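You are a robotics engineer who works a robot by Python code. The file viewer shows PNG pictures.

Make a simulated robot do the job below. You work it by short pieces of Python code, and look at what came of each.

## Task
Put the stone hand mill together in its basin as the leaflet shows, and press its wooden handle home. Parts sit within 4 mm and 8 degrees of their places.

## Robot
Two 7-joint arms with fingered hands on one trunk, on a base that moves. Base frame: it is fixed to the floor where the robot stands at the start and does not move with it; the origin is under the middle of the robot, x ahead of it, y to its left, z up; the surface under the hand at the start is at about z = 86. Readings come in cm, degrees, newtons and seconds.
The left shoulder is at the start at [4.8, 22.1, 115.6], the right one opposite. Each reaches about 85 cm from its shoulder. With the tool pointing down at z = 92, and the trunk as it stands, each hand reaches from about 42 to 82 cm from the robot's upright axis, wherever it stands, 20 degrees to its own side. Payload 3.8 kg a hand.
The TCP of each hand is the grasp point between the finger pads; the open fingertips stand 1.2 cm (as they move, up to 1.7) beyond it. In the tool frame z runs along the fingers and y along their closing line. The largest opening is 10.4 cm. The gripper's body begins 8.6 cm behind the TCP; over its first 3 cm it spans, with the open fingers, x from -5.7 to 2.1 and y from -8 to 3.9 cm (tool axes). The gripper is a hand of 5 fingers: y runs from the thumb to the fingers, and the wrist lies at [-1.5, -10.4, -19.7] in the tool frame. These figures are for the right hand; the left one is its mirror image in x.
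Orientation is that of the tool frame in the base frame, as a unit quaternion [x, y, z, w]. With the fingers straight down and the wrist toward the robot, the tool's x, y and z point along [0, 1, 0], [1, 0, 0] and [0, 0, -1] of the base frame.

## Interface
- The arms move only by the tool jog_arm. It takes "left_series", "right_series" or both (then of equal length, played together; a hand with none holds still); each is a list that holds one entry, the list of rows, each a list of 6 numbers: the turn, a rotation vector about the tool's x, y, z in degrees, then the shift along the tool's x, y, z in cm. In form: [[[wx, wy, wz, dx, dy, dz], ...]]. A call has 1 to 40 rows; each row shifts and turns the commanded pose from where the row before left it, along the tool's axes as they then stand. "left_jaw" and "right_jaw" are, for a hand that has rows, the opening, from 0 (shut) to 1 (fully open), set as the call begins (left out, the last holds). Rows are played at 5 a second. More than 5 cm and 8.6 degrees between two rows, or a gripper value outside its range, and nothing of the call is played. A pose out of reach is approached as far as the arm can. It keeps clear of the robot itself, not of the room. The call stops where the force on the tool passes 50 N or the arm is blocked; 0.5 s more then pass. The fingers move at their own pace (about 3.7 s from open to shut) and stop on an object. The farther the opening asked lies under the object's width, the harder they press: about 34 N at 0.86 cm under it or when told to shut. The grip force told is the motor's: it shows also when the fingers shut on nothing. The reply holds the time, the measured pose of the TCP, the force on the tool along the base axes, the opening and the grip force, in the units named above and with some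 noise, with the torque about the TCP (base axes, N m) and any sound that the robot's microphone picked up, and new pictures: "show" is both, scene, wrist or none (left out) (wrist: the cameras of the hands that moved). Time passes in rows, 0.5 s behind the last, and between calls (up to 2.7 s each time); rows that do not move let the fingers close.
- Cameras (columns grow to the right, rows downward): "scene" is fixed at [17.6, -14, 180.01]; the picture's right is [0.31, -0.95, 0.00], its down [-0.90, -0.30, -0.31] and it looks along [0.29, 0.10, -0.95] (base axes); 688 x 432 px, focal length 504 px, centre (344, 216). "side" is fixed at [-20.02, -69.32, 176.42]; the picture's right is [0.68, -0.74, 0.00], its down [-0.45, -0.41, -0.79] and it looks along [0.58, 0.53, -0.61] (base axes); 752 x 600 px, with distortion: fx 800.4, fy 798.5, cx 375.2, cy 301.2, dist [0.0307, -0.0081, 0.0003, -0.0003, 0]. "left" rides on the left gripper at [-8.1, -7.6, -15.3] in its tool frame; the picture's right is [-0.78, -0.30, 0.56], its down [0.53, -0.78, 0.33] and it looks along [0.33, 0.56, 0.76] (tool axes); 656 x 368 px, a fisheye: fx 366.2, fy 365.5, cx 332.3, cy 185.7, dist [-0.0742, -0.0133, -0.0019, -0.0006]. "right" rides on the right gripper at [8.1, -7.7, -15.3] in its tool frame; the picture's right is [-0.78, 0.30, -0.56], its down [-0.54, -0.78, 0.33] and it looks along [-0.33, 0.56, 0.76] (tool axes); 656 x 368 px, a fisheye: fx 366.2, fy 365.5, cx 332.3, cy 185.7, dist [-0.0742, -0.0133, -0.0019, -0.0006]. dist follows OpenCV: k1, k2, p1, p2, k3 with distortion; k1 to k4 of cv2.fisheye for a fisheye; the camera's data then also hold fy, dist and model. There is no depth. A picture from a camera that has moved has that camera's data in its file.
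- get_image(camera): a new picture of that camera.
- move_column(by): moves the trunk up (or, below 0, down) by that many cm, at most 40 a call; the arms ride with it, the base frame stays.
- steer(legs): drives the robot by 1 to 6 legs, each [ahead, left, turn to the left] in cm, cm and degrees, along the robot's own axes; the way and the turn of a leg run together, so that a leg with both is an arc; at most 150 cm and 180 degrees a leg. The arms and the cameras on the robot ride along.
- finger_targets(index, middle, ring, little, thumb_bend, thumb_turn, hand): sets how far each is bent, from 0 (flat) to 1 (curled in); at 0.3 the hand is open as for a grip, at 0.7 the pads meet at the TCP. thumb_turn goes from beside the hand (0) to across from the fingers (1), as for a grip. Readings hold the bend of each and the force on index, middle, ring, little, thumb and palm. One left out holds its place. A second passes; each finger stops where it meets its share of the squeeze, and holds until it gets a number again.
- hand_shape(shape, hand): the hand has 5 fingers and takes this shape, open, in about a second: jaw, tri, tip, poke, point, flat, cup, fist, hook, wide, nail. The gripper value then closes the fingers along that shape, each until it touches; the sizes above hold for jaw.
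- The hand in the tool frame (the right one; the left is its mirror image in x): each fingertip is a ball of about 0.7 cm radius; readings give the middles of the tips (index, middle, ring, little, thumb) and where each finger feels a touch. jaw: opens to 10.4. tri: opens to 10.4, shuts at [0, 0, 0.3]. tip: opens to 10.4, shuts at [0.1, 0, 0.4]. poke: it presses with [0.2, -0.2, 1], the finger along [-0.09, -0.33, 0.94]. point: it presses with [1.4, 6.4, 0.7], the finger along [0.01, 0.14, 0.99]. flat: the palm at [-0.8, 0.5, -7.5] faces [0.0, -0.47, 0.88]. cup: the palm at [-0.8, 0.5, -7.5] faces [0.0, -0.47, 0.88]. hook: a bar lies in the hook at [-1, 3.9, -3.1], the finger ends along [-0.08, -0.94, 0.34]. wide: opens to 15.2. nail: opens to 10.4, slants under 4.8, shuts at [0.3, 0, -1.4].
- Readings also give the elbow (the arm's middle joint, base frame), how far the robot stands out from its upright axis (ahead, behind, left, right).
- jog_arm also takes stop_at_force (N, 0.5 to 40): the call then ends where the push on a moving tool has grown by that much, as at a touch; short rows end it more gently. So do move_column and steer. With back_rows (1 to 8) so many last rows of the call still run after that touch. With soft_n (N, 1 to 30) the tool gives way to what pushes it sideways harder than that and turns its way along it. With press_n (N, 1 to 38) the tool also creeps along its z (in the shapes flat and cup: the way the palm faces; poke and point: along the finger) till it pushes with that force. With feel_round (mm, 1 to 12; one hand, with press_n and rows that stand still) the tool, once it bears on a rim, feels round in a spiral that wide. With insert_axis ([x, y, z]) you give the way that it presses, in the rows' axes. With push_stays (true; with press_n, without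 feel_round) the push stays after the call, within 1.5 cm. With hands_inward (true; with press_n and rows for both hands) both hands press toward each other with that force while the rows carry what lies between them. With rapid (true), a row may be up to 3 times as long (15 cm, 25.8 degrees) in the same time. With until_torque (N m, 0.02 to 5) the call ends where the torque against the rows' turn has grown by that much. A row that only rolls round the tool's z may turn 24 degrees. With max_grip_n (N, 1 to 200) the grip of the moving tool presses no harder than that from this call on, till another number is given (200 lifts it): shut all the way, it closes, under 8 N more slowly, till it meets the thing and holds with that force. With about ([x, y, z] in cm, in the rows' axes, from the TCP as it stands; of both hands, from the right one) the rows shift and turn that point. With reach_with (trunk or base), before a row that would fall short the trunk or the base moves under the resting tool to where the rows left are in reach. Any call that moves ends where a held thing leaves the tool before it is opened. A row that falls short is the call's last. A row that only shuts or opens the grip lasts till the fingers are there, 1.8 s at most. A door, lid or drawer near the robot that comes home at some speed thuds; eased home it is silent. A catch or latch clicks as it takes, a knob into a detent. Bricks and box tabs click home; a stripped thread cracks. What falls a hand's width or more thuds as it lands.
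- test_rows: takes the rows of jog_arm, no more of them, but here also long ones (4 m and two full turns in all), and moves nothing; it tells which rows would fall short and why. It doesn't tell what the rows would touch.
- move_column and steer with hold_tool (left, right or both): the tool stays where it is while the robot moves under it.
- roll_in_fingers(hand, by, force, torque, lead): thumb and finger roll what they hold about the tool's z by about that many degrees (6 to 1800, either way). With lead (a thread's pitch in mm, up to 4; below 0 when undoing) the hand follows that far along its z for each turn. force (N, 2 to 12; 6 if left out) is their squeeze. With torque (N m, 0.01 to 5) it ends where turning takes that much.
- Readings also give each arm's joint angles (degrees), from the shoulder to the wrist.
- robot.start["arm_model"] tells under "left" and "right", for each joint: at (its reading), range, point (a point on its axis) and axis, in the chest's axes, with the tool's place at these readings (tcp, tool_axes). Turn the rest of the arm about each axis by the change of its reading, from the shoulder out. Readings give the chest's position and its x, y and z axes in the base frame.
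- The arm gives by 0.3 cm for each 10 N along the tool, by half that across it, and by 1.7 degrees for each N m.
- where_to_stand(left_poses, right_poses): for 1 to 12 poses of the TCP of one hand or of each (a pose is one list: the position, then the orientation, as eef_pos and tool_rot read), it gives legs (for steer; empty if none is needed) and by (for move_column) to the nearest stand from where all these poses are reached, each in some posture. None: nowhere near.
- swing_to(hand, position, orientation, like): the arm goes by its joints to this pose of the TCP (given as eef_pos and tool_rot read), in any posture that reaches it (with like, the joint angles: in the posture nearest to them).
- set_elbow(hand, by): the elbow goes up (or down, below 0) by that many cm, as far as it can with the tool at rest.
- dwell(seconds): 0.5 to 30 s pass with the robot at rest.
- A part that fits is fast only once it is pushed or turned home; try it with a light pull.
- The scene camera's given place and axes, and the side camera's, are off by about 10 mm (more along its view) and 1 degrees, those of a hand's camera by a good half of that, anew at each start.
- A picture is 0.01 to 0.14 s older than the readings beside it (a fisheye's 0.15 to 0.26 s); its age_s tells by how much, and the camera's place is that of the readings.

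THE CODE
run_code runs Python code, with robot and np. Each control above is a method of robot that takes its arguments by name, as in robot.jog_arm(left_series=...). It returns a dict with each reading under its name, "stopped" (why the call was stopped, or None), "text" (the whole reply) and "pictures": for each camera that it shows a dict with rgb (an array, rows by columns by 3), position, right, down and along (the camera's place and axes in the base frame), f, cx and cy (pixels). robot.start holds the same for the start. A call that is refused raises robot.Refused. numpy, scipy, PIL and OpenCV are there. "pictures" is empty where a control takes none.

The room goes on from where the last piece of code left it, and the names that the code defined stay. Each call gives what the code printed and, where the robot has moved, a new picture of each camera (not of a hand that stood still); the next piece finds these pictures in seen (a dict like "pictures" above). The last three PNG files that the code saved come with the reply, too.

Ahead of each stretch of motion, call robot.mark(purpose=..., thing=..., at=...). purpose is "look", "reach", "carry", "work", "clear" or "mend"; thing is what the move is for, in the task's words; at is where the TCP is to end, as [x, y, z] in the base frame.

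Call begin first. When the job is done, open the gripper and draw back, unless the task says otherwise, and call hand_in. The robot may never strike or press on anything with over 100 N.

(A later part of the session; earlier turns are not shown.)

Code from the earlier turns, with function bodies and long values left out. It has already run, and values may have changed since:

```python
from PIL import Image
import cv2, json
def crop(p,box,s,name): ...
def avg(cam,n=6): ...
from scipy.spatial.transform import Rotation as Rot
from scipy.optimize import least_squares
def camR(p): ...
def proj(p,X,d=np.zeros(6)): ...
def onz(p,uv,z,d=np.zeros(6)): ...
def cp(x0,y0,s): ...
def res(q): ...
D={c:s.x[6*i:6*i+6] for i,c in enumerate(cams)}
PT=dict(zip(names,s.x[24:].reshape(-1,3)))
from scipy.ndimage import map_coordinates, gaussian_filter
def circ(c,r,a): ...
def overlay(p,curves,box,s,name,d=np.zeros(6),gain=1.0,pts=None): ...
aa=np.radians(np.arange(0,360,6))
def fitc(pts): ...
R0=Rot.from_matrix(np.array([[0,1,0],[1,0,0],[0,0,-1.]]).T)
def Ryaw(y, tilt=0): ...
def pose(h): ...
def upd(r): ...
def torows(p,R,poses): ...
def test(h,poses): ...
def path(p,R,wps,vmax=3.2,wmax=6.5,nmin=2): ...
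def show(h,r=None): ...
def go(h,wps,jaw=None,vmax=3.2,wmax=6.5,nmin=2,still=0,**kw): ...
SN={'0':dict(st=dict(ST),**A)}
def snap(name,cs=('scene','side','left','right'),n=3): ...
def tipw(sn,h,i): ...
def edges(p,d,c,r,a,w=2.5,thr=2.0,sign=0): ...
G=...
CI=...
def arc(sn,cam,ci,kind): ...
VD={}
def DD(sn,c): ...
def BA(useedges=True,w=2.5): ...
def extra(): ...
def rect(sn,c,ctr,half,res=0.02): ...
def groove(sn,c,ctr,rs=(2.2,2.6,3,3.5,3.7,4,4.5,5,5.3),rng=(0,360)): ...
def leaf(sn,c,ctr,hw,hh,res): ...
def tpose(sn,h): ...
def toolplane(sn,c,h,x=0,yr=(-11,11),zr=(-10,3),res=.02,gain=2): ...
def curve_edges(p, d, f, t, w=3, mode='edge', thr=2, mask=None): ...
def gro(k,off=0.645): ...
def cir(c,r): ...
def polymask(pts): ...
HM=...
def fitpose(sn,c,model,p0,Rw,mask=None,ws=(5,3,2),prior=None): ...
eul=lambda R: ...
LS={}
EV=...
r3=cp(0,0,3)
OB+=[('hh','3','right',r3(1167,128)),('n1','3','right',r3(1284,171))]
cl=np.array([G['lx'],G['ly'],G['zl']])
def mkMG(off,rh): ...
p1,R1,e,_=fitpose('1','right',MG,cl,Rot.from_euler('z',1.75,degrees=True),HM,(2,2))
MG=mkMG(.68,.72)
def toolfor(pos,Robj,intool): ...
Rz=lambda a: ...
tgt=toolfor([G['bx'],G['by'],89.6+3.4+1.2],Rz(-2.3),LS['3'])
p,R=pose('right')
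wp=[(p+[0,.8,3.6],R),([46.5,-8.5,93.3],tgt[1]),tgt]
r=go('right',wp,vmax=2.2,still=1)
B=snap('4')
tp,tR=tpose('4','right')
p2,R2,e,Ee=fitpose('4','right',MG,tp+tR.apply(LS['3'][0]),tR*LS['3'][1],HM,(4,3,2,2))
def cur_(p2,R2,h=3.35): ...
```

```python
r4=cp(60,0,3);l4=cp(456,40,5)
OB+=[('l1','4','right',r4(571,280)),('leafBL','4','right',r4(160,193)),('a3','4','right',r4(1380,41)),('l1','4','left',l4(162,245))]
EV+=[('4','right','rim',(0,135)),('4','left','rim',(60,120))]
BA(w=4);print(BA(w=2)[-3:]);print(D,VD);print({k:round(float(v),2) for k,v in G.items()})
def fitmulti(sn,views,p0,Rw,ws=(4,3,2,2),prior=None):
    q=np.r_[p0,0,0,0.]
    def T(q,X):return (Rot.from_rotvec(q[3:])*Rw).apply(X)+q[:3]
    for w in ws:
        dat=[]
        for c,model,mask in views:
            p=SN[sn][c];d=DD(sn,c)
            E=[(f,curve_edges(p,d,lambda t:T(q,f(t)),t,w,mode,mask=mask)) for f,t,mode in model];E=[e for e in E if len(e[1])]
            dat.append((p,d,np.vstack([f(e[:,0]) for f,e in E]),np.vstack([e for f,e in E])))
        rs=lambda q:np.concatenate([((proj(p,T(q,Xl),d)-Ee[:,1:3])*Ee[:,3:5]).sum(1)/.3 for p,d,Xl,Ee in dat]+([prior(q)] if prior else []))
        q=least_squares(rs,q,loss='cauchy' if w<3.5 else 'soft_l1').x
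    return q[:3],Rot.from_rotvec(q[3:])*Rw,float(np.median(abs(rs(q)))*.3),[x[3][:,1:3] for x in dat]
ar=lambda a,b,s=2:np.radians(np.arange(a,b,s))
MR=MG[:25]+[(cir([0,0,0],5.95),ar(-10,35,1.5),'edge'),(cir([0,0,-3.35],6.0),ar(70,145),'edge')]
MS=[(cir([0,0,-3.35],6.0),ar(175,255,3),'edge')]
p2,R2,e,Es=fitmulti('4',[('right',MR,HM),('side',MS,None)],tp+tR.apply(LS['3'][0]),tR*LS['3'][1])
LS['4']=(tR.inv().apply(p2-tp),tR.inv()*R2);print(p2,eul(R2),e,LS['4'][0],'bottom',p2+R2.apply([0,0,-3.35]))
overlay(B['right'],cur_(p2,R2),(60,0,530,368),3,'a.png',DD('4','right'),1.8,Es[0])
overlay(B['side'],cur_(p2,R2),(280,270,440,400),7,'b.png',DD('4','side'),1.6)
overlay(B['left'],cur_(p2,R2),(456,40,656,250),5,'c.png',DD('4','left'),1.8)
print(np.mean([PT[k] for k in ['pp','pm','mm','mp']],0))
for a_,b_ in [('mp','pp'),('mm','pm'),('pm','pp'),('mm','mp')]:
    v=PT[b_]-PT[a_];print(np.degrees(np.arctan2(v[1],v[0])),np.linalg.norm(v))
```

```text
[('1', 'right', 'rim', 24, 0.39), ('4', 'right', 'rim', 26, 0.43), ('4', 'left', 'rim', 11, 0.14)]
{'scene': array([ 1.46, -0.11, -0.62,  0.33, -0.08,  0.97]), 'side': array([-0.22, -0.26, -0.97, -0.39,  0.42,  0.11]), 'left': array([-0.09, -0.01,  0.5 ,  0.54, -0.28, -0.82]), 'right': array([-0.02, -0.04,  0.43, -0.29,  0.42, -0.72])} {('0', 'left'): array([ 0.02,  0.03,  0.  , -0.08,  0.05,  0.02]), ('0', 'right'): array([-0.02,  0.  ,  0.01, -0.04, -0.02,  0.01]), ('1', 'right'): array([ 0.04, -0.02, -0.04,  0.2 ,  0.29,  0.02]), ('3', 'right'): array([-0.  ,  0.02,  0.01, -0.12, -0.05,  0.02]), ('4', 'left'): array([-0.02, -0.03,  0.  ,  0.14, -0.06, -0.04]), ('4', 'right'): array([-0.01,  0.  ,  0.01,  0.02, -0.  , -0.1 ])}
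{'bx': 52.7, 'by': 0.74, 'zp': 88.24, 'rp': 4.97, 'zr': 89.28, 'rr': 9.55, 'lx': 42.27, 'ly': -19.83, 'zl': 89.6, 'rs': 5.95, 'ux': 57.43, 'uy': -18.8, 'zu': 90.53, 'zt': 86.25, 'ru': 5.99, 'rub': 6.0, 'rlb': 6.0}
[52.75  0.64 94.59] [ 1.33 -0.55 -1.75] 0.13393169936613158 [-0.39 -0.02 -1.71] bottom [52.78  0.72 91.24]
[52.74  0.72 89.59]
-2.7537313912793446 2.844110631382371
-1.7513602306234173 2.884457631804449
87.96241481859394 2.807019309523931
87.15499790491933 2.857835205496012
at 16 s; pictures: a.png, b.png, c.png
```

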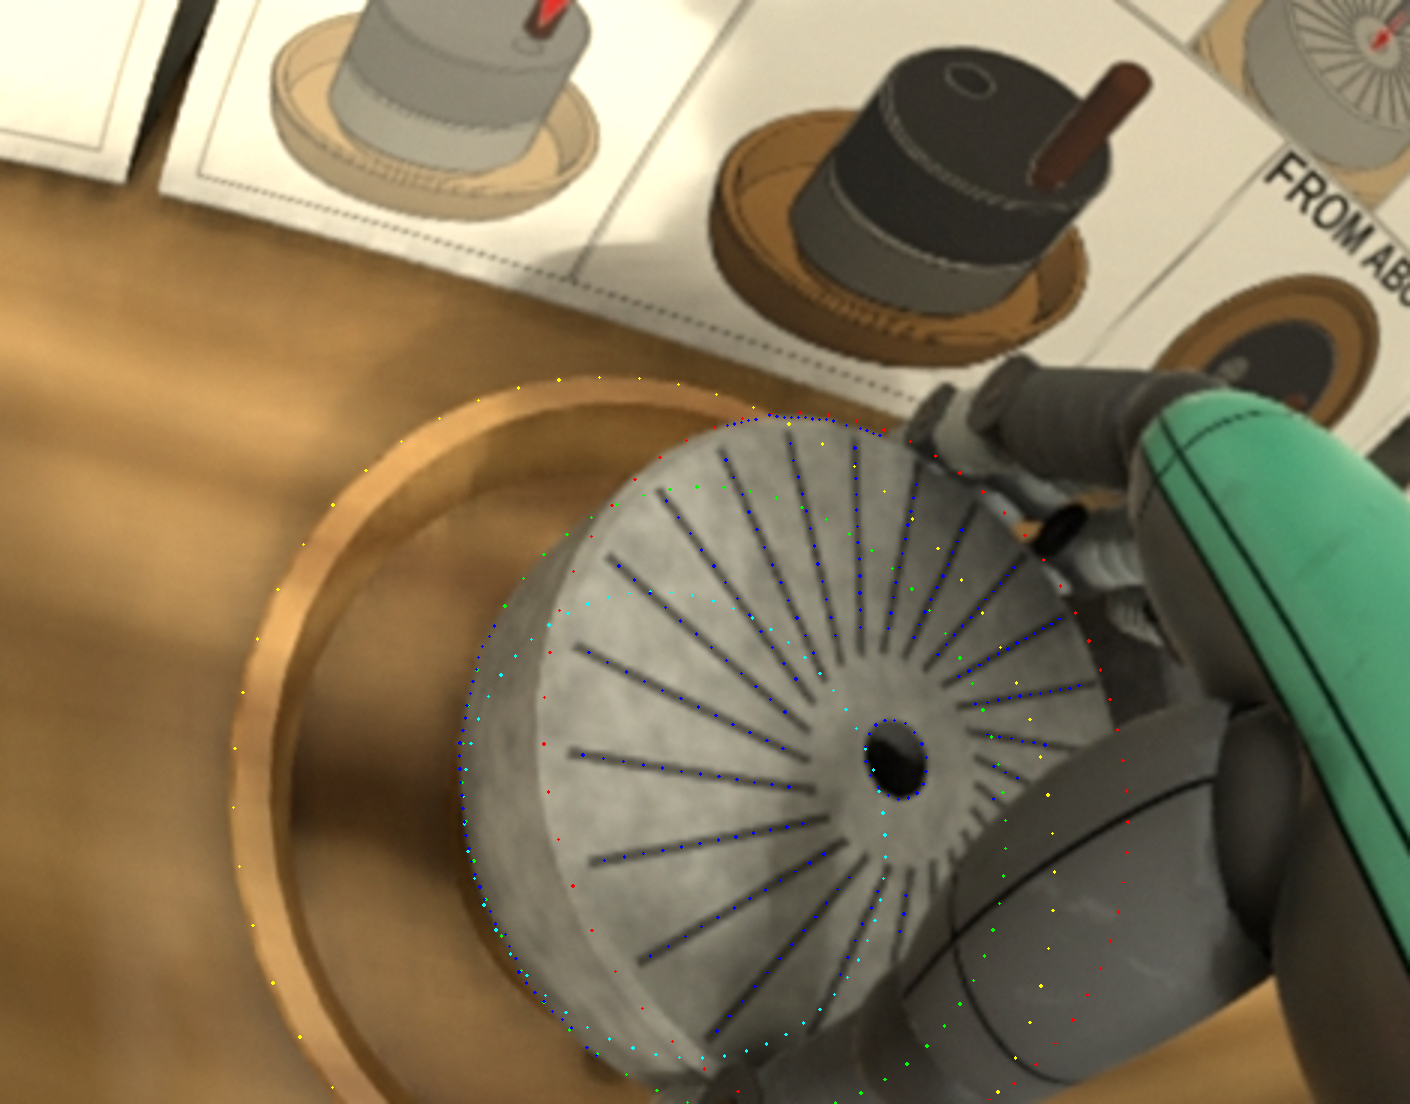

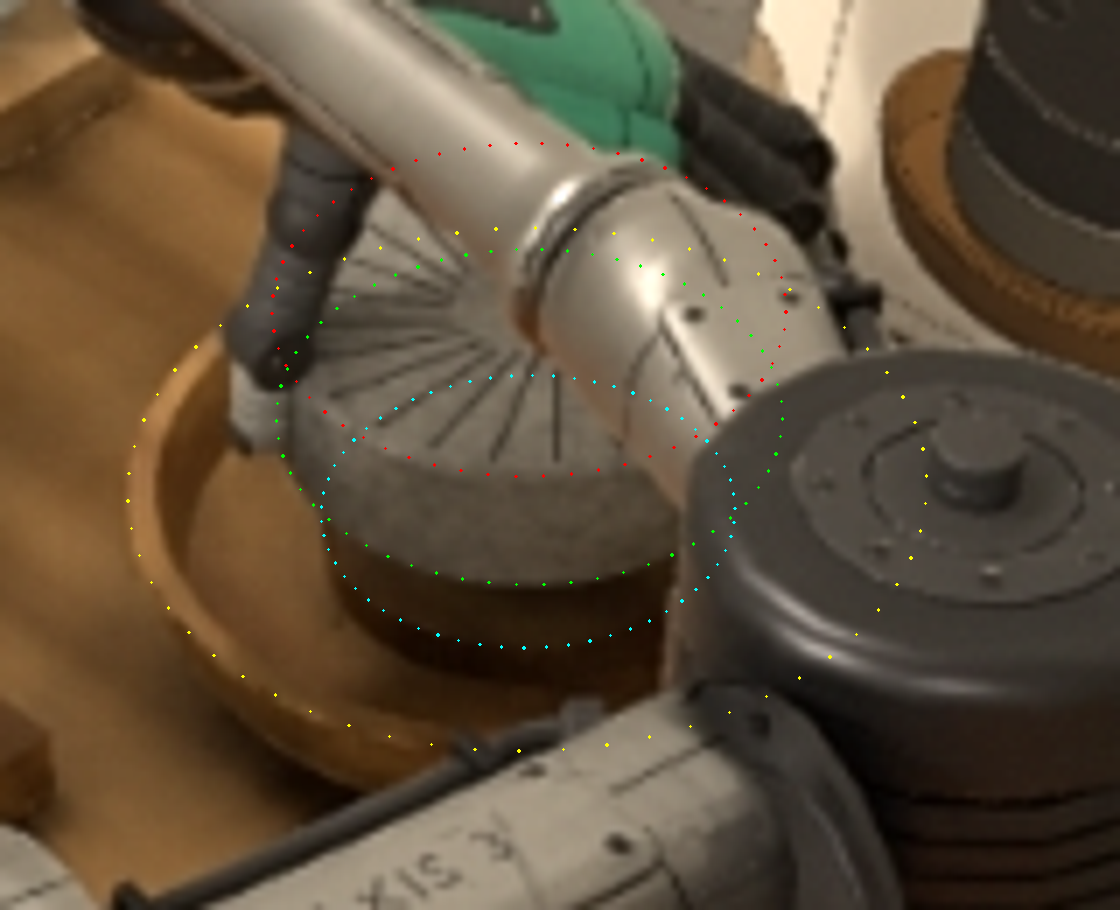

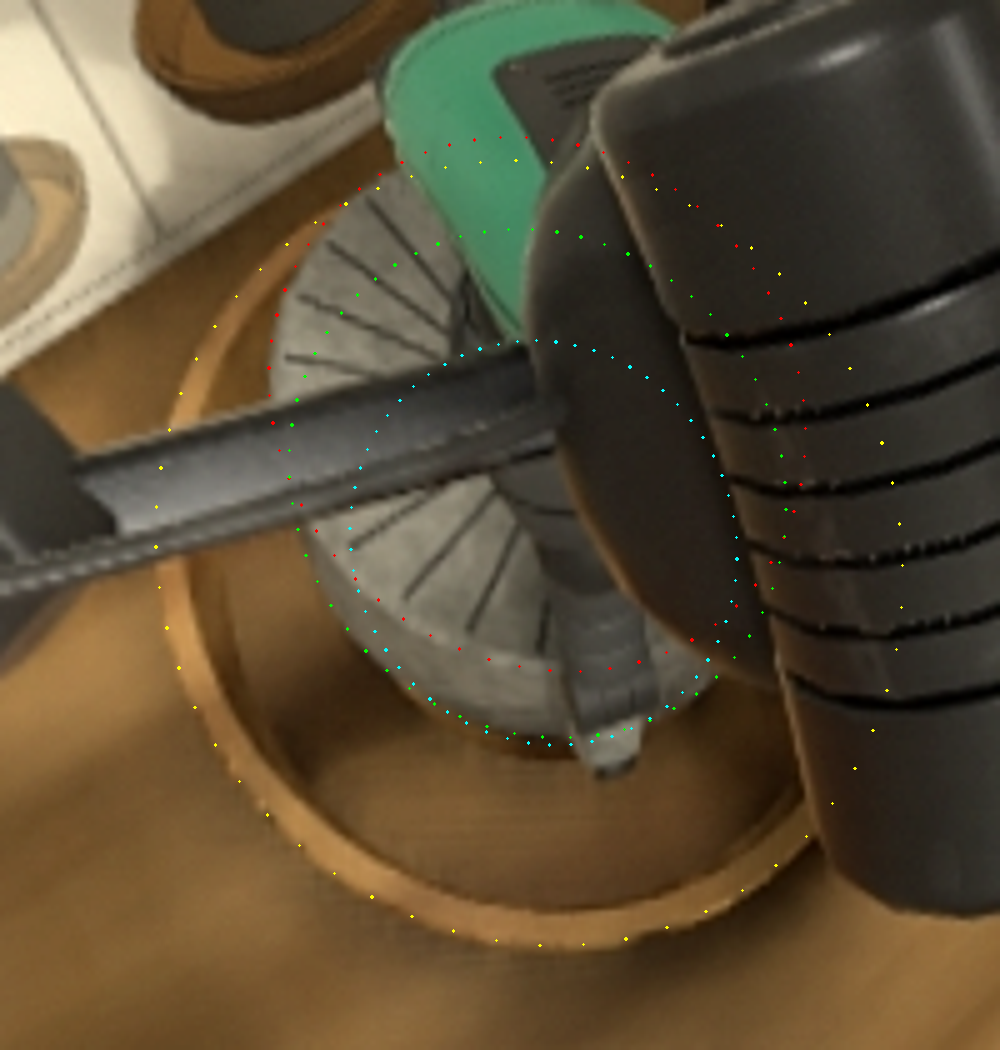

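```python
def gsel(ks,t0=2.4): return [(gro(k,.68),np.arange(t0,5.4,.25),'line') for k in ks]
ML=gsel([1,2,3,4])+gsel([7,8,9],3)+[(cir([0,0,-3.35],6.0),ar(105,150),'edge'),(cir([0,0,0],5.95),ar(20,70),'edge')]
MS2=gsel([10,11,12,13,14,15],2.6)+MS
for v in [[('left',ML,None),('side',MS2,None)],[('right',MR,HM),('left',ML,None),('side',MS2,None)],[('right',MR,HM),('left',ML,None)]]:
    p3,R3,e,Es=fitmulti('4',v,p2,R2,(2,2,1.5),prior=lambda q:(eul(Rot.from_rotvec(q[3:])*R2)-eul(R2))/.5)
    print(p3,eul(R3),e,'bottom',p3+R3.apply([0,0,-3.35]))
```

```text
[52.7   0.62 94.62] [ 1.69  0.15 -2.34] 0.12949094060951555 bottom [52.7   0.72 91.27]
[52.74  0.66 94.62] [ 1.24 -0.43 -1.82] 0.1858724719272004 bottom [52.76  0.74 91.27]
[52.75  0.65 94.6 ] [ 1.27 -0.51 -1.77] 0.15684280863814518 bottom [52.78  0.72 91.25]
at 16 s; pictures: none, as the robot has not moved
```

```python
tp,tR=tpose('4','right')
Rs_=Rot.from_euler('xyz',[1.3,-.35,-1.9],degrees=True)
LB=(tR.inv().apply(np.array([52.75,.73,91.27])-tp),tR.inv()*Rs_)
w1=toolfor([52.72,.73,90.2],Rz(-2.3),LB);w2=toolfor([52.72,.73,87.9],Rz(-2.3),LB)
print(w1[0],w2[0])
robot.mark(purpose='carry',thing='lower stone',at=[float(x) for x in w2[0]+[0,0,.3]])
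r=go('right',[w1,w2],vmax=.3,stop_at_force=5)
p,R=pose('right');print('bottom',p+R.apply(LB[0]));print(r['text'][-600:])
```

```text
[52.94  0.99 91.8 ] [52.94  0.99 89.5 ]
right t 18.2 pos [53.06  1.22 91.58] rot [ -1.92  -1.9  -23.89] F [-0.4, 0.4, -9.2] T [0.03, 0.07, -0.07] w 11.54 g 34.0 ff [23.9, 11.4, 5.3, 0.0, 42.2, 0.0] stopped stopped in row 10 (right hand): the force on the tool changed by as much as was asked; the commanded pose now lies on the row's line, as far along as the tool got
bottom [52.84  0.95 89.98]
], -, [0.04, -5.75, -1.44]]
right_joint angles: [91.6, 14.9, -91.2, 94.3, -133.6, 98.2, -79.1]
right_elbow: [33.64, -27.11, 112.95]
right joints allow a turn about the tool's z of: [90.0, -80.0]
trunk travel left (down, up): [-23.4, 22.2]
robot x, y, heading: [0.06, 0.08, -0.2]
stands out: [60.4, 33.2, 51.4, 32.4]
chest position: [0.88, -0.01, 116.14]
chest axes: [[0.9914, 0.0, -0.1312], [0.0, 1.0, -0.0001], [0.1312, 0.0001, 0.9914]]
stopped in row 10 (right hand): the force on the tool changed by as much as was asked; the commanded pose now lies on the row's line, as far along as the tool got
at 18 s; pictures: scene, right, side
```

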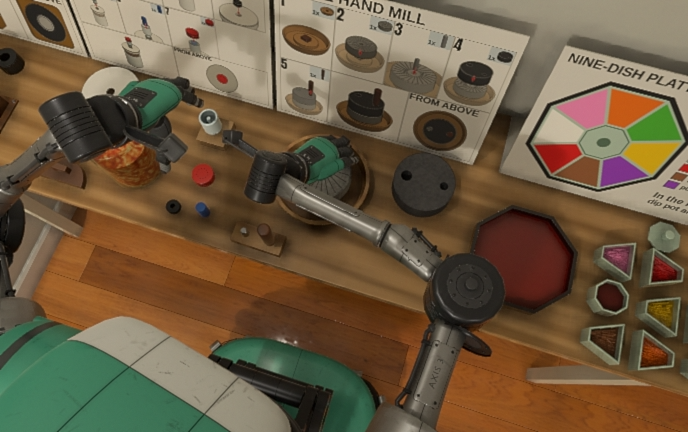

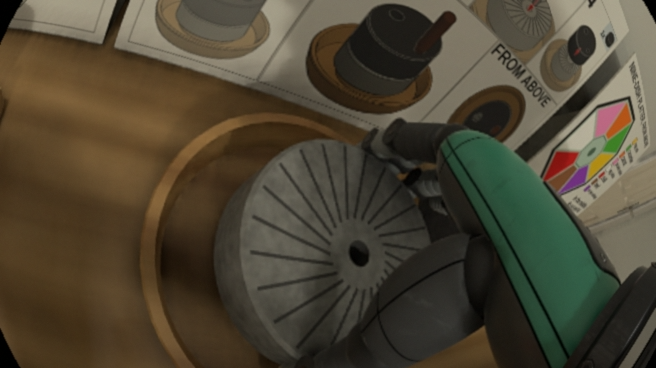

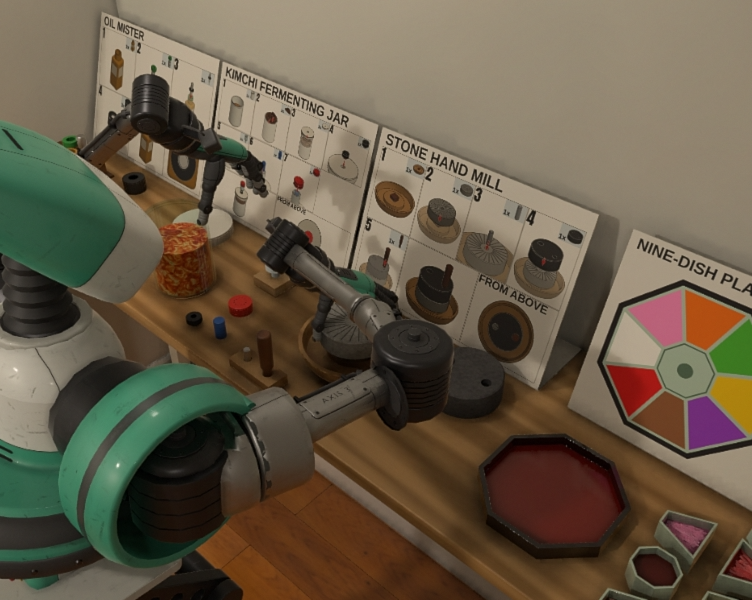

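```python
def viewfix(sn,c,arcs,pts=(),ws=(4,2,2)):
    # small correction of one hand-camera view from the basin rim and known points
    v=np.zeros(6);p=SN[sn][c];cc=np.array([G['bx'],G['by'],G['zr']])
    for w in ws:
        e=np.vstack([edges(p,D[c]+v,cc,G['rr'],ar(*a,3),w,sign=-1).reshape(-1,5) for a in arcs])
        rs=lambda v:np.concatenate([((proj(p,circ(cc,G['rr'],e[:,0]),D[c]+v)-e[:,1:3])*e[:,3:5]).sum(1)/.7,v/[.04,.04,.04,.12,.12,.12]]+[(proj(p,PT[n],D[c]+v)[0]-uv)/.4 for n,uv in pts])
        v=least_squares(rs,v,loss='soft_l1').x
    VD[(sn,c)]=v;return v
B=snap('5')
print(viewfix('5','right',[(0,135)]),viewfix('5','left',[(60,120)]))
tp,tR=tpose('5','right');Ri=tR*LB[1]
for v in [[('left',ML,None),('side',MS2,None)],[('right',MR,HM),('left',ML,None),('side',MS2,None)]]:
    p3,R3,e,Es=fitmulti('5',v,tp+tR.apply(LB[0])+[0,0,3.35],Ri,(3,2,1.5),prior=lambda q:np.degrees(q[3:])/.5)
    print(p3,eul(R3),e,'bottom',p3+R3.apply([0,0,-3.35]))
overlay(B['right'],cur_(p3,R3),(60,0,530,368),3,'a.png',DD('5','right'),1.8,Es[0])
overlay(B['side'],cur_(p3,R3),(280,270,440,400),7,'b.png',DD('5','side'),1.6)
```

```text
[ 0.01 -0.05  0.18  0.1   0.01 -0.03] [-0.01 -0.02  0.    0.14 -0.09 -0.1 ]
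[52.63  0.74 93.29] [ 0.11 -0.07 -2.45] 0.12446734546664459 bottom [52.64  0.74 89.94]
[52.75  0.77 93.16] [-0.3   0.02 -2.08] 0.23418202424833792 bottom [52.75  0.76 89.81]
at 18 s; pictures: a.png, b.png
```

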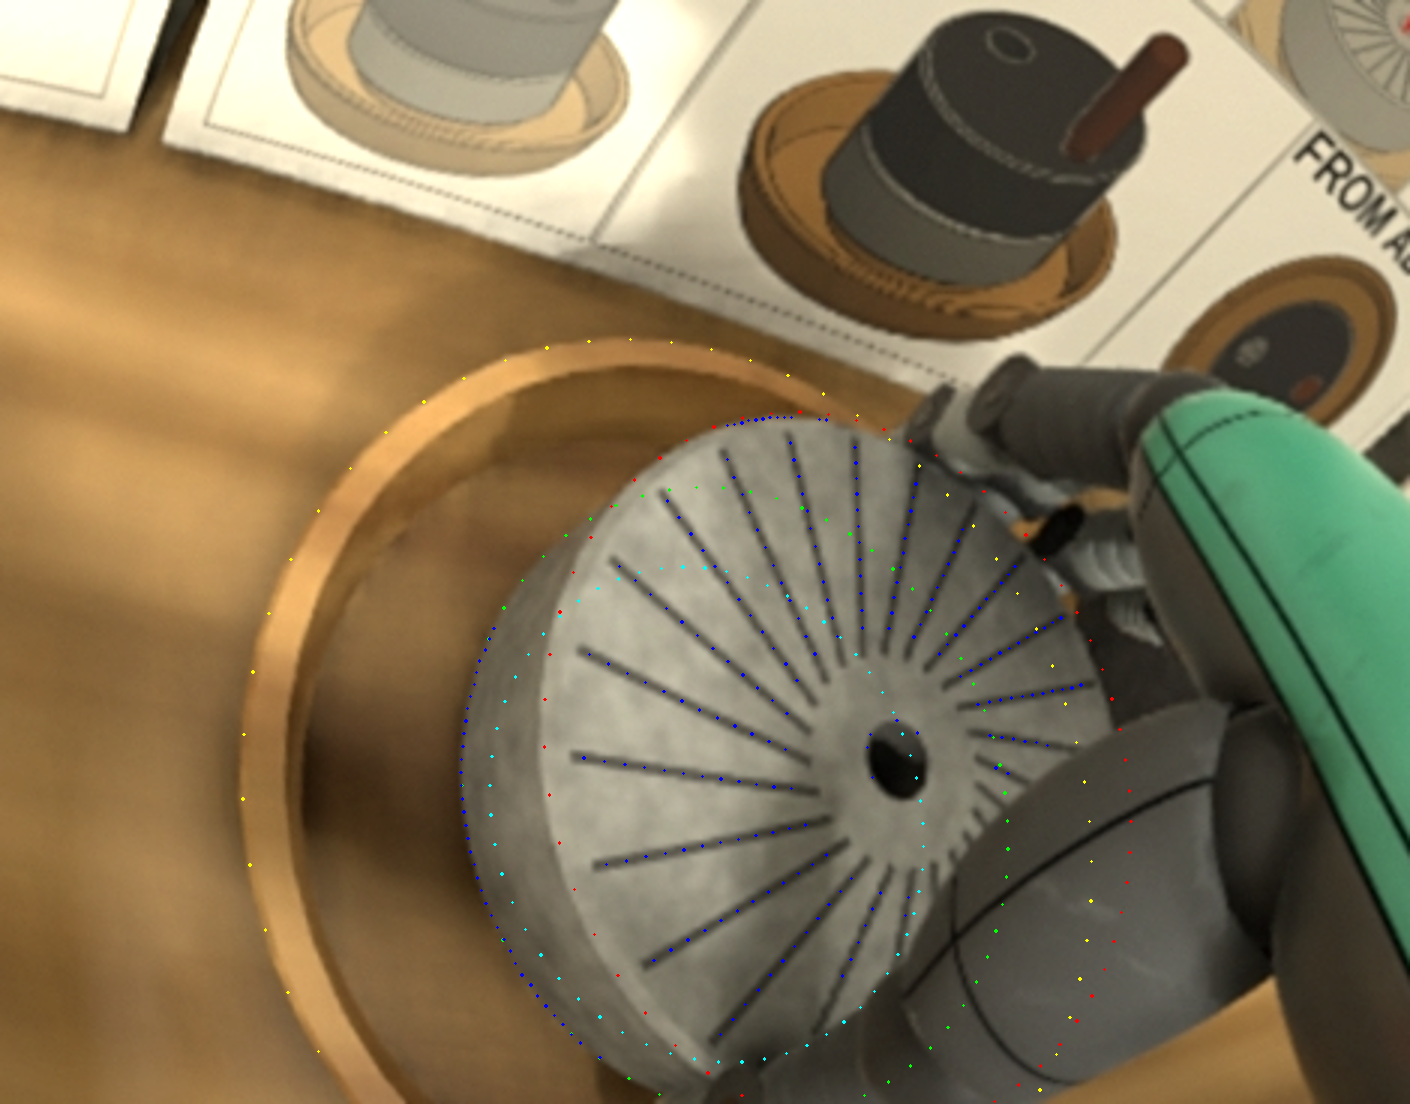

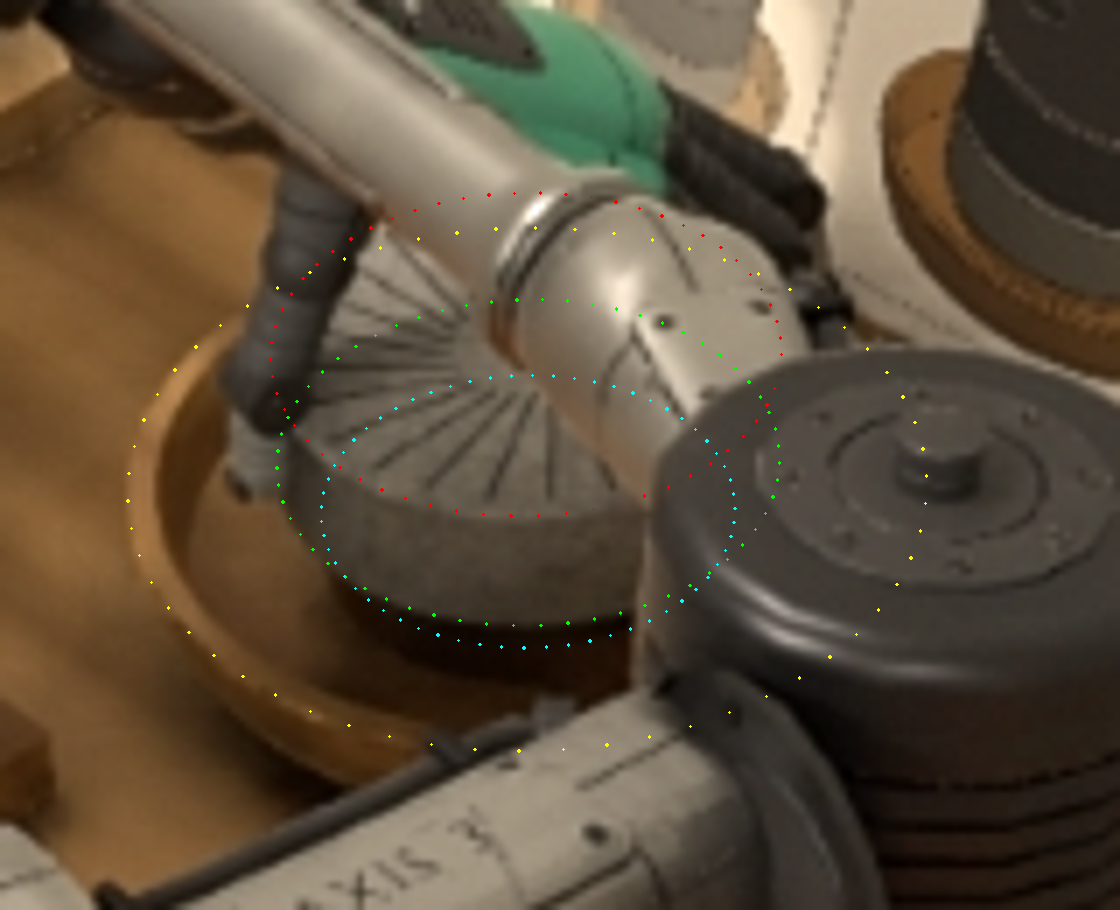

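```python
def spec(im,m):
    g=im.astype(float).mean(2);w=m.astype(float)
    lo=gaussian_filter(g*w,25)/(gaussian_filter(w,25)+1e-6);h=(g/(lo+1e-6)-1)*w
    F=np.abs(np.fft.fftshift(np.fft.fft2(h,(1200,1200))))**2
    ac=np.fft.fftshift(np.fft.ifft2(np.fft.ifftshift(F)).real);aw=np.fft.fftshift(np.fft.ifft2(np.abs(np.fft.fft2(w,(1200,1200)))**2).real)
    ac=ac/np.maximum(aw,aw.max()*.1);ac/=ac[600,600]
    L=np.log(gaussian_filter(F,2)[450:750,450:750]);L=(L-np.percentile(L,5))/(L.max()-np.percentile(L,5))
    return np.hstack([np.clip(128+h*900,0,255),cv2.resize(np.clip(L*255,0,255),(600,600)),np.clip(128+cv2.resize(ac,(600,600))*400,0,255)]).astype(np.uint8)
g=np.arange(-6,6,.02)+.01;XX,YY=-g[:,None]+0*g[None,:],-g[None,:]+0*g[:,None];RR=np.hypot(XX,YY)
im=rect('1','right',np.array([G['lx'],G['ly'],G['zl']]),6);m=(RR<5.6)&(RR>.95)
for k in range(24):
    a=np.radians(15*k+1.6);t=XX*np.cos(a)+YY*np.sin(a);o=-XX*np.sin(a)+YY*np.cos(a);m&=~((t>1.45)&(abs(o-.68)<.19))
o1=spec(im,m)
im=rect('1','right',np.array([G['ux'],G['uy'],G['zu']]),6);m=(RR<5.5)&(np.hypot(XX,YY-3.65)>1.4)&(np.hypot(XX,YY+3.8)>1.2)
o2=spec(im,m)
Image.fromarray(np.vstack([o1,o2])).save('a.png')
```

```text
at 18 s; pictures: a.png
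```

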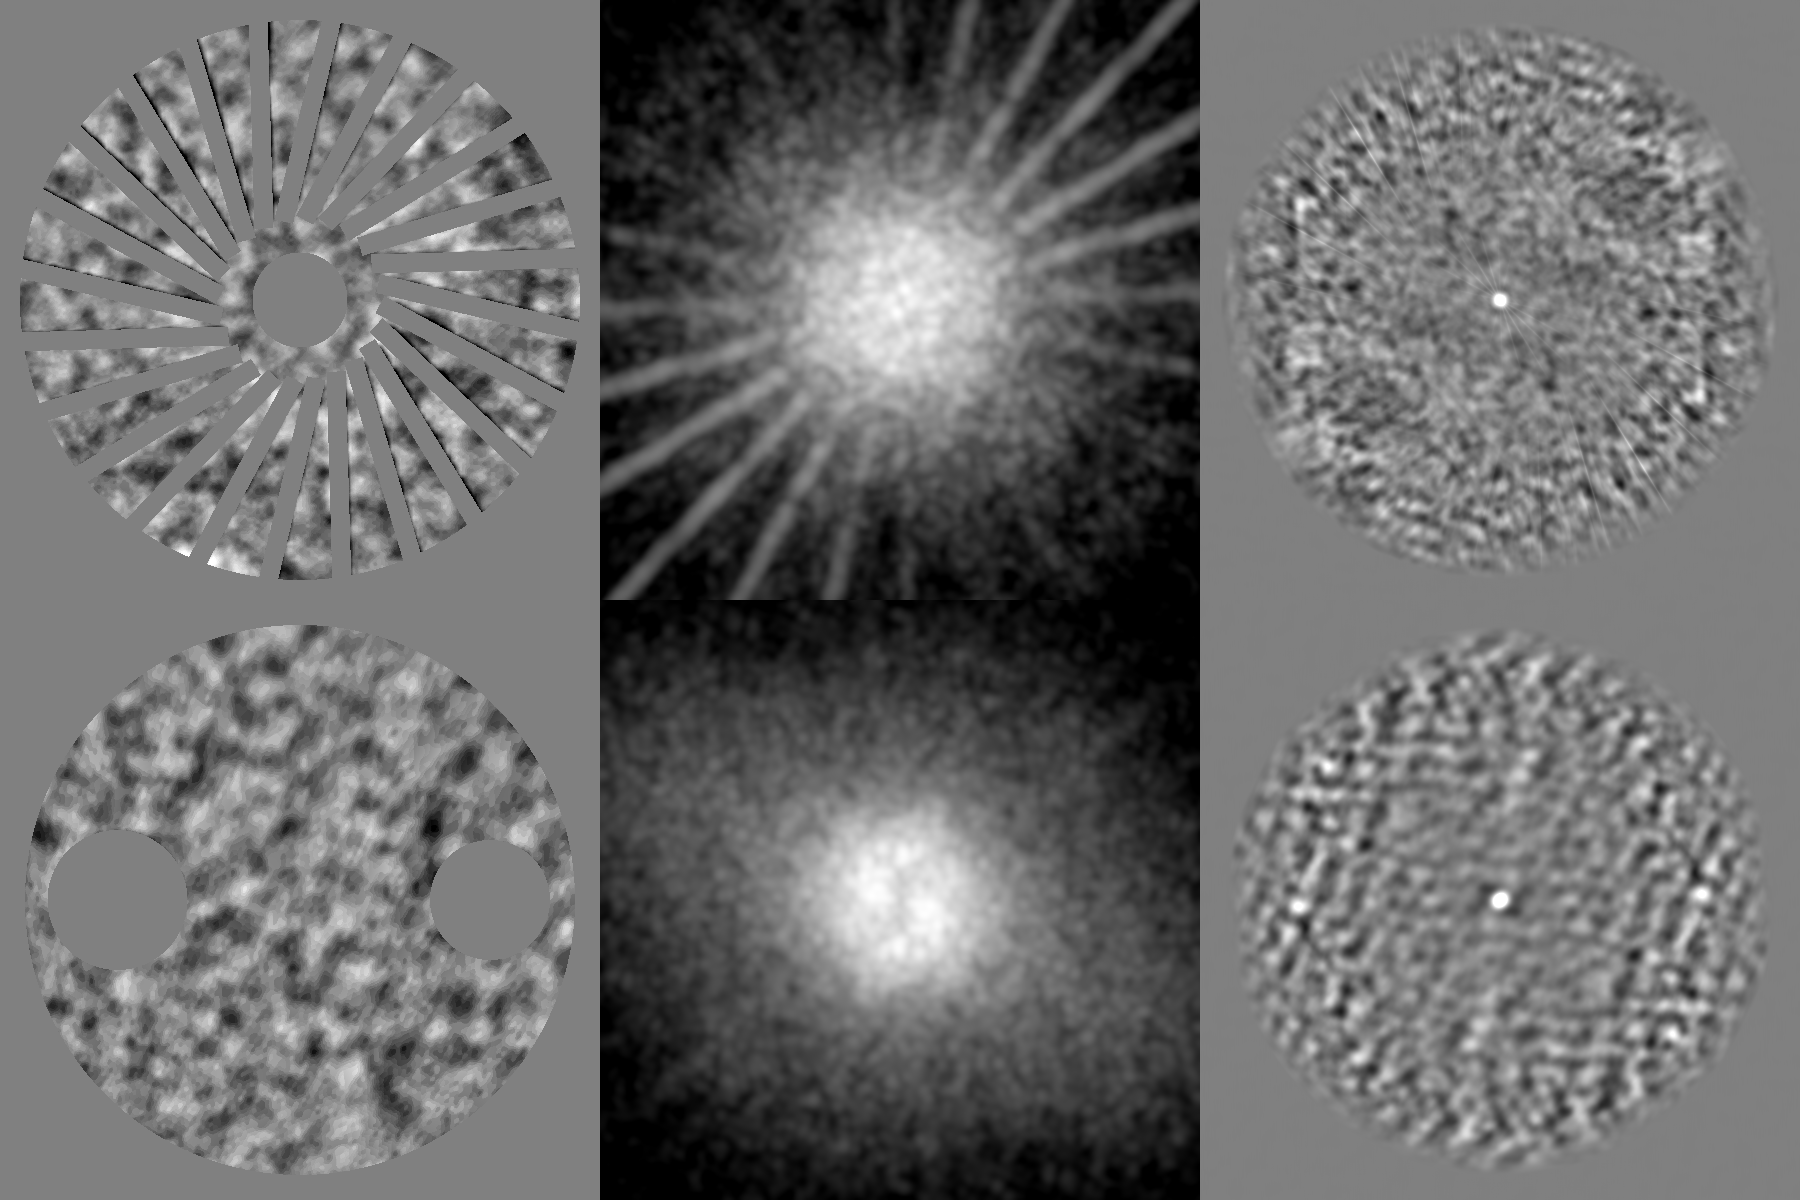

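```python
def hp(im,m):
    g=im.astype(float).mean(2);w=m.astype(float)
    lo=gaussian_filter(g*w,25)/(gaussian_filter(w,25)+1e-6);h=np.clip((g/(lo+1e-6)-1),-.1,.1)*w
    h/=h[m].std()
    return cv2.resize(h,(200,200),interpolation=cv2.INTER_AREA),cv2.resize(w,(200,200),interpolation=cv2.INTER_AREA)
hu,wu=hp(im,m)
iml=rect('1','right',np.array([G['lx'],G['ly'],G['zl']]),6);ml=(RR<5.4)&(RR>.95)
for k in range(24):
    a=np.radians(15*k+1.6);t=XX*np.cos(a)+YY*np.sin(a);o=-XX*np.sin(a)+YY*np.cos(a);ml&=~((t>1.45)&(abs(o-.68)<.22))
hl,wl=hp(iml,ml)
F=lambda x:np.fft.rfft2(x,(400,400))
Fl,Fw=F(hl),F(wl);out=[]
for ang in np.arange(0,360,1.5):
    M=cv2.getRotationMatrix2D((99.5,99.5),ang,1)
    c=np.fft.irfft2(Fl*np.conj(F(cv2.warpAffine(hu,M,(200,200)))));n=np.fft.irfft2(Fw*np.conj(F(cv2.warpAffine(wu,M,(200,200)))))
    sc=c/np.sqrt(np.maximum(n,1500));i=np.unravel_index(sc.argmax(),sc.shape);out.append((round(sc[i],1),ang,i,round(c[i]/n[i],2)))
for o in sorted(out,reverse=True)[:8]:print(o)
```

```text
(np.float64(20.0), np.float64(85.5), (np.int64(105), np.int64(374)), np.float64(0.34))
(np.float64(19.5), np.float64(84.0), (np.int64(105), np.int64(373)), np.float64(0.33))
(np.float64(19.5), np.float64(37.5), (np.int64(10), np.int64(47)), np.float64(0.22))
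(np.float64(19.1), np.float64(87.0), (np.int64(105), np.int64(375)), np.float64(0.33))
(np.float64(18.5), np.float64(357.0), (np.int64(303), np.int64(42)), np.float64(0.29))
(np.float64(18.5), np.float64(355.5), (np.int64(304), np.int64(43)), np.float64(0.29))
(np.float64(18.5), np.float64(39.0), (np.int64(10), np.int64(47)), np.float64(0.21))
(np.float64(18.5), np.float64(36.0), (np.int64(11), np.int64(45)), np.float64(0.21))
at 18 s; pictures: none, as the robot has not moved
```

```python
p,R=pose('right')
robot.mark(purpose='work',thing='lower stone',at=[float(p[0]),float(p[1]),float(p[2]-1.5)])
ax=[float(x) for x in R.inv().apply([0,0,-1])]
r=upd(robot.jog_arm(right_series=[[[0.]*6]*3],press_n=7,feel_round=2.5,insert_axis=ax));show('right')
print(r['text'][-900:])
```

```text
right t 34.9 pos [53.04  1.12 91.59] rot [ -1.98  -1.99 -23.89] F [0.0, 0.2, -9.3] T [0.02, 0.03, -0.03] w 11.46 g 33.7 ff [25.1, 11.7, 6.1, 0.0, 43.0, 0.0] stopped None
ht_wrist_torque: [0.02, 0.03, -0.03]
right_width: 11.46
right_grip_force: 33.7
right_shape: wide
right_bend: [0.26, 0.27, 0.29, 0.28, 0.38, 0.97]
right_finger forces: [25.1, 11.7, 6.1, 0.0, 43.0, 0.0]
right_fingertips: [[0.74, 6.75, -0.09], [-1.05, 6.43, 0.11], [-2.68, 6.2, 0.06], [-4.26, 5.88, -2.05], [0.17, -6.31, -0.01]]
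right_touch: [[0.75, 6.04, -1.32], [-1.03, 6.02, 0.15], [-2.55, 5.75, -0.59], -, [0.11, -5.69, -1.57]]
right_joint angles: [92.4, 15.1, -92.0, 94.5, -132.9, 97.7, -78.6]
right_elbow: [33.31, -26.8, 113.17]
right joints allow a turn about the tool's z of: [90.0, -80.0]
the right tool went since the first touch: [0.04, -0.07, 0.03]
trunk travel left (down, up): [-23.4, 22.2]
robot x, y, heading: [0.06, 0.08, -0.2]
stands out: [60.4, 33.2, 51.4, 32.5]
chest position: [0.93, -0.02, 116.14]
chest axes: [[0.9913, 0.0, -0.1316], [0.0, 1.0, -0.0001], [0.1316, 0.0001, 0.9913]]
at 35 s; pictures: scene, side
```

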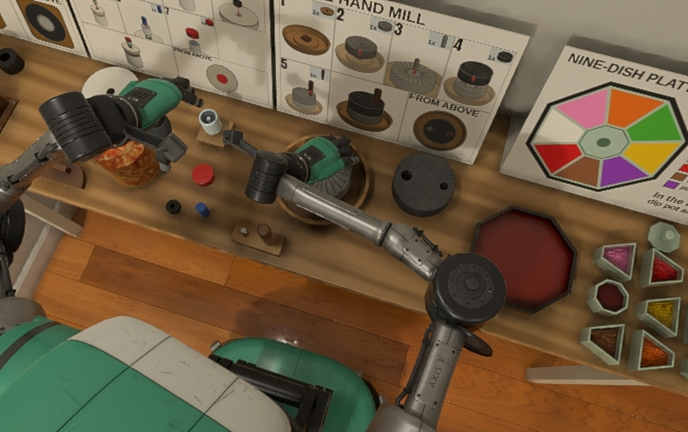

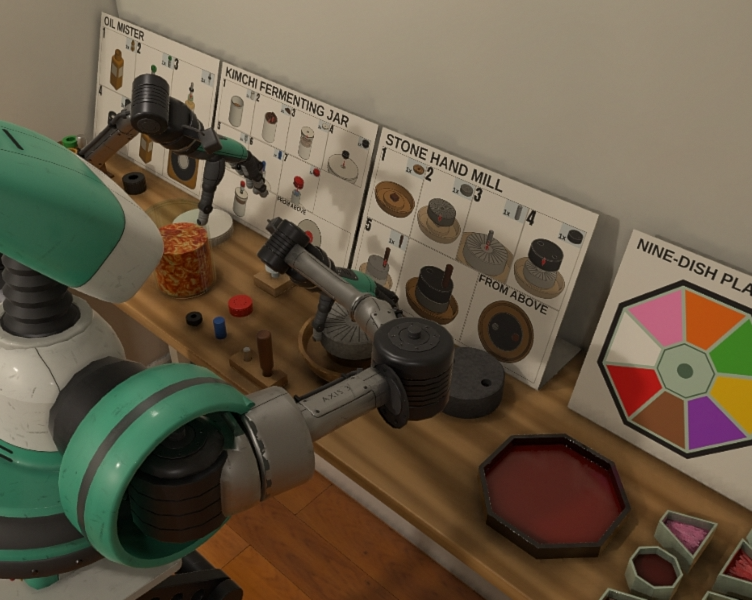

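```python
def basinfit(sn,views):
    q=np.array([G['bx'],G['by']])
    for w in (3,2,1.5):
        E=[(c,np.vstack([edges(SN[sn][c],DD(sn,c),np.r_[q,G['zr']],G['rr'],ar(*a,3),w,sign=-1).reshape(-1,5) for a in arcs])) for c,arcs in views]
        q=least_squares(lambda q:np.concatenate([((proj(SN[sn][c],circ(np.r_[q,G['zr']],G['rr'],e[:,0]),DD(sn,c))-e[:,1:3])*e[:,3:5]).sum(1)/.3 for c,e in E]),q,loss='cauchy').x
    return q
B=snap('6')
bv=[('scene',[(150,215),(275,300)]),('side',[(105,160)])]
print(basinfit('0',bv),basinfit('5',bv),basinfit('6',bv))
viewfix('6','right',[(0,135)]),viewfix('6','left',[(60,120)])
for v in [[('left',ML,None),('side',MS2,None)],[('right',MR,HM),('left',ML,None),('side',MS2,None)]]:
    p4,R4,e,Es=fitmulti('6',v,p3,R3,(3,2,1.5),prior=lambda q:np.degrees(q[3:])/.5)
    print(p4,eul(R4),e,'bottom',p4+R4.apply([0,0,-3.35]))
def turnrows(h,cen_tool,angs,shift=(0,0,0)):
    p,R=pose(h);c=p+R.apply(cen_tool);tot=np.cumsum(angs);fr=np.cumsum(np.abs(angs))/np.sum(np.abs(angs))
    return torows(p,R,[(c+Rz(a).apply(p-c)+np.array(shift)*min(1,2*f),Rz(a)*R) for a,f in zip(tot,fr)])
if np.linalg.norm(basinfit('0',bv)-basinfit('6',bv))<.1 and np.linalg.norm(p4[:2]-[52.72,.73])<.12:
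    r=upd(robot.jog_arm(right_series=[turnrows('right',LB[0],[1.5,2,2,2,2,1.5,1,1,1,1,.8,0,0])],press_n=5,insert_axis=ax));show('right')
```

```text
[52.62  0.69] [52.6   0.69] [52.63  0.73]
[52.63  0.66 93.26] [ 0.41  0.39 -2.31] 0.15651440440685818 bottom [52.61  0.69 89.91]
[52.76  0.75 93.12] [-0.18 -0.03 -2.08] 0.22718929292187437 bottom [52.76  0.74 89.77]
right t 37.8 pos [52.99  1.2  91.69] rot [-1.95 -2.25 -8.24] F [0.2, 0.9, -5.9] T [-0.04, 0.09, 0.03] w 11.47 g 33.8 ff [25.6, 11.6, 5.9, 0.0, 43.5, 0.0] stopped None
at 38 s; pictures: scene, right, side
```

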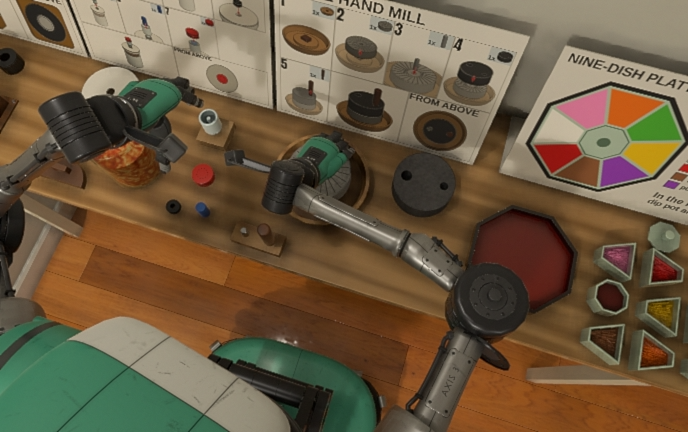

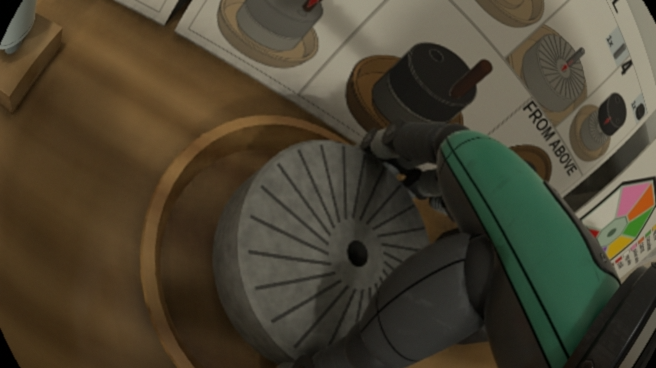

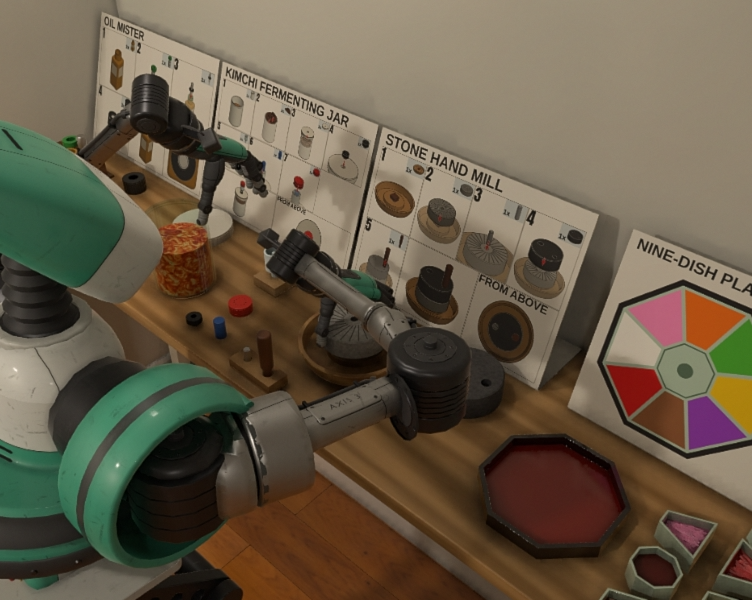

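```python
for k in (2,3):
    p,R=pose('right');yaw=eul(R*R0.inv())[2];da_=-23.9+15*k+.4-yaw
    c=p+R.apply(LB[0]);sh=np.r_[np.clip((np.array([52.80,.84])-c[:2])*.6,-.1,.1),0]
    a=np.array([1.5,2.3,2.5,2.5,2,1.3,1,.8,.6,.5,0]);a*=da_/a.sum()
    r=upd(robot.jog_arm(right_series=[turnrows('right',LB[0],a,sh)],press_n=5,insert_axis=ax));show('right');print(c,sh)
    if r['right_eef_pos'][2]<91.4 or abs(r['right_wrist_torque'][2])>.15:break
```

```text
right t 40.2 pos [52.73  1.22 91.74] rot [-1.98 -2.08  6.36] F [0.5, 0.4, -4.8] T [0.01, 0.0, -0.01] w 11.47 g 33.9 ff [25.6, 11.9, 6.7, 0.1, 44.0, 0.0] stopped None
[52.86  0.88 90.09] [-0.03 -0.02  0.  ]
right t 42.6 pos [52.7   1.25 91.75] rot [-1.86 -1.96 21.48] F [-1.3, 1.5, -4.3] T [-0.06, 0.08, -0.08] w 11.47 g 33.9 ff [26.4, 11.6, 5.4, 0.0, 44.5, 0.0] stopped None
[52.68  0.87 90.14] [ 0.07 -0.02  0.  ]
at 43 s; pictures: scene, right, side
```

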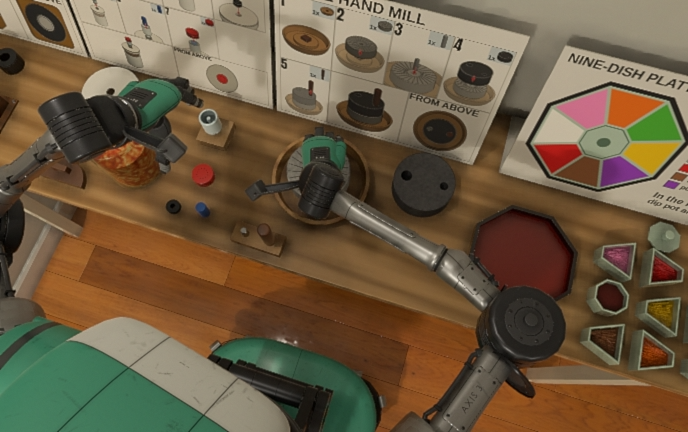

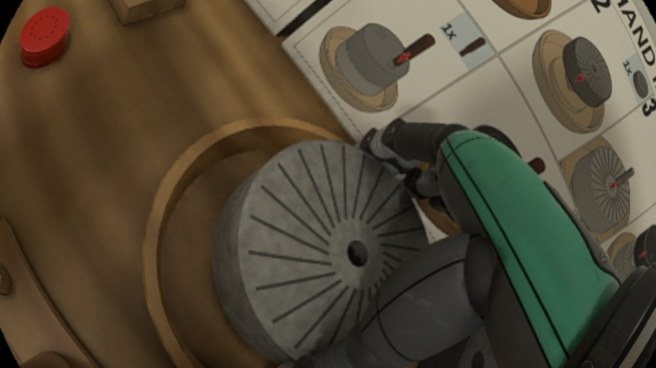

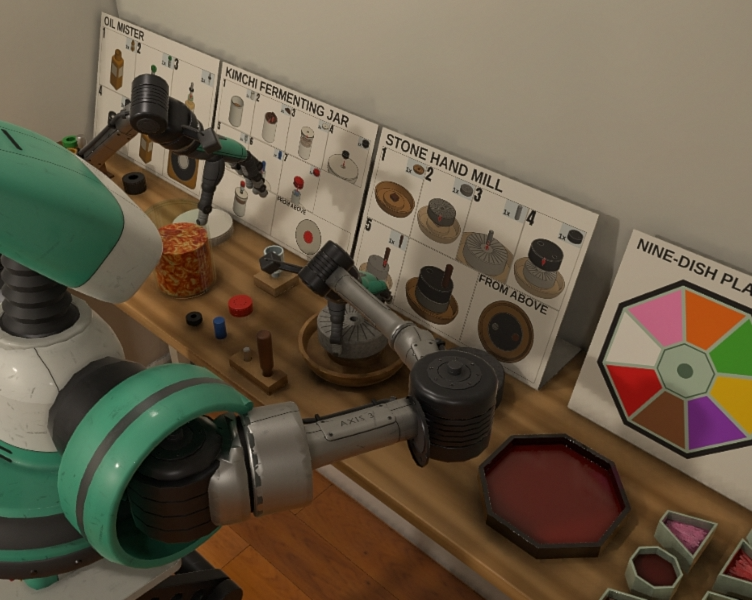

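```python
def MRf(): return MG[:25]+[(cir([0,0,0],5.95),ar(10,40,1.5),'edge'),(cir([0,0,-3.35],6.0),ar(70,145),'edge')]
def measL(sn):
    tp,tR=tpose(sn,'right');yaw=eul(tR*R0.inv())[2]+23.9
    print(viewfix(sn,'right',[(yaw,135+yaw)]),viewfix(sn,'left',[(40,120)]),'basin',basinfit(sn,bv))
    Ri=tR*LB[1];p0=tp+tR.apply(LB[0])+[0,0,3.25]
    k=int(round(yaw/15))
    ML=gsel(np.arange(2,11)-k)+[(cir([0,0,-3.35],6.0),ar(95-yaw,170-yaw),'edge')]
    MS2=gsel(np.arange(8,20)-k,2.6)+[(cir([0,0,-3.35],6.0),ar(160-yaw,280-yaw,3),'edge')]
    for v in [[('left',ML,None),('side',MS2,None)],[('right',MRf(),HM),('left',ML,None),('side',MS2,None)]]:
        p4,R4,e,Es=fitmulti(sn,v,p0,Ri,(3,2,1.5),prior=lambda q:np.degrees(q[3:])/.5)
        print(p4,eul(R4),e,'bottom',p4+R4.apply([0,0,-3.35]),'by tool',tp+tR.apply(LB[0]))
    B=SN[sn]
    overlay(B['right'],cur_(p4,R4),(60,0,530,368),3,'a.png',DD(sn,'right'),1.8)
    overlay(B['side'],cur_(p4,R4),(280,270,440,400),7,'b.png',DD(sn,'side'),1.6)
    overlay(B['left'],cur_(p4,R4),(456,40,656,250),5,'c.png',DD(sn,'left'),1.8)
    return p4,R4
B=snap('7');p4,R4=measL('7')
```

```text
[-0.12 -0.03 -0.04  0.08 -0.22  0.04] [ 0.01 -0.02 -0.    0.1   0.09 -0.05] basin [52.62  0.71]
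[52.59  0.97 93.35] [-0.05 -0.48 42.97] 0.12443149350168142 bottom [52.62  0.99 90.  ] by tool [52.74  0.9  90.15]
[52.68  1.   93.27] [ 0.1  -0.2  43.44] 0.19849277510804422 bottom [52.68  1.01 89.92] by tool [52.74  0.9  90.15]
at 43 s; pictures: a.png, b.png, c.png
```

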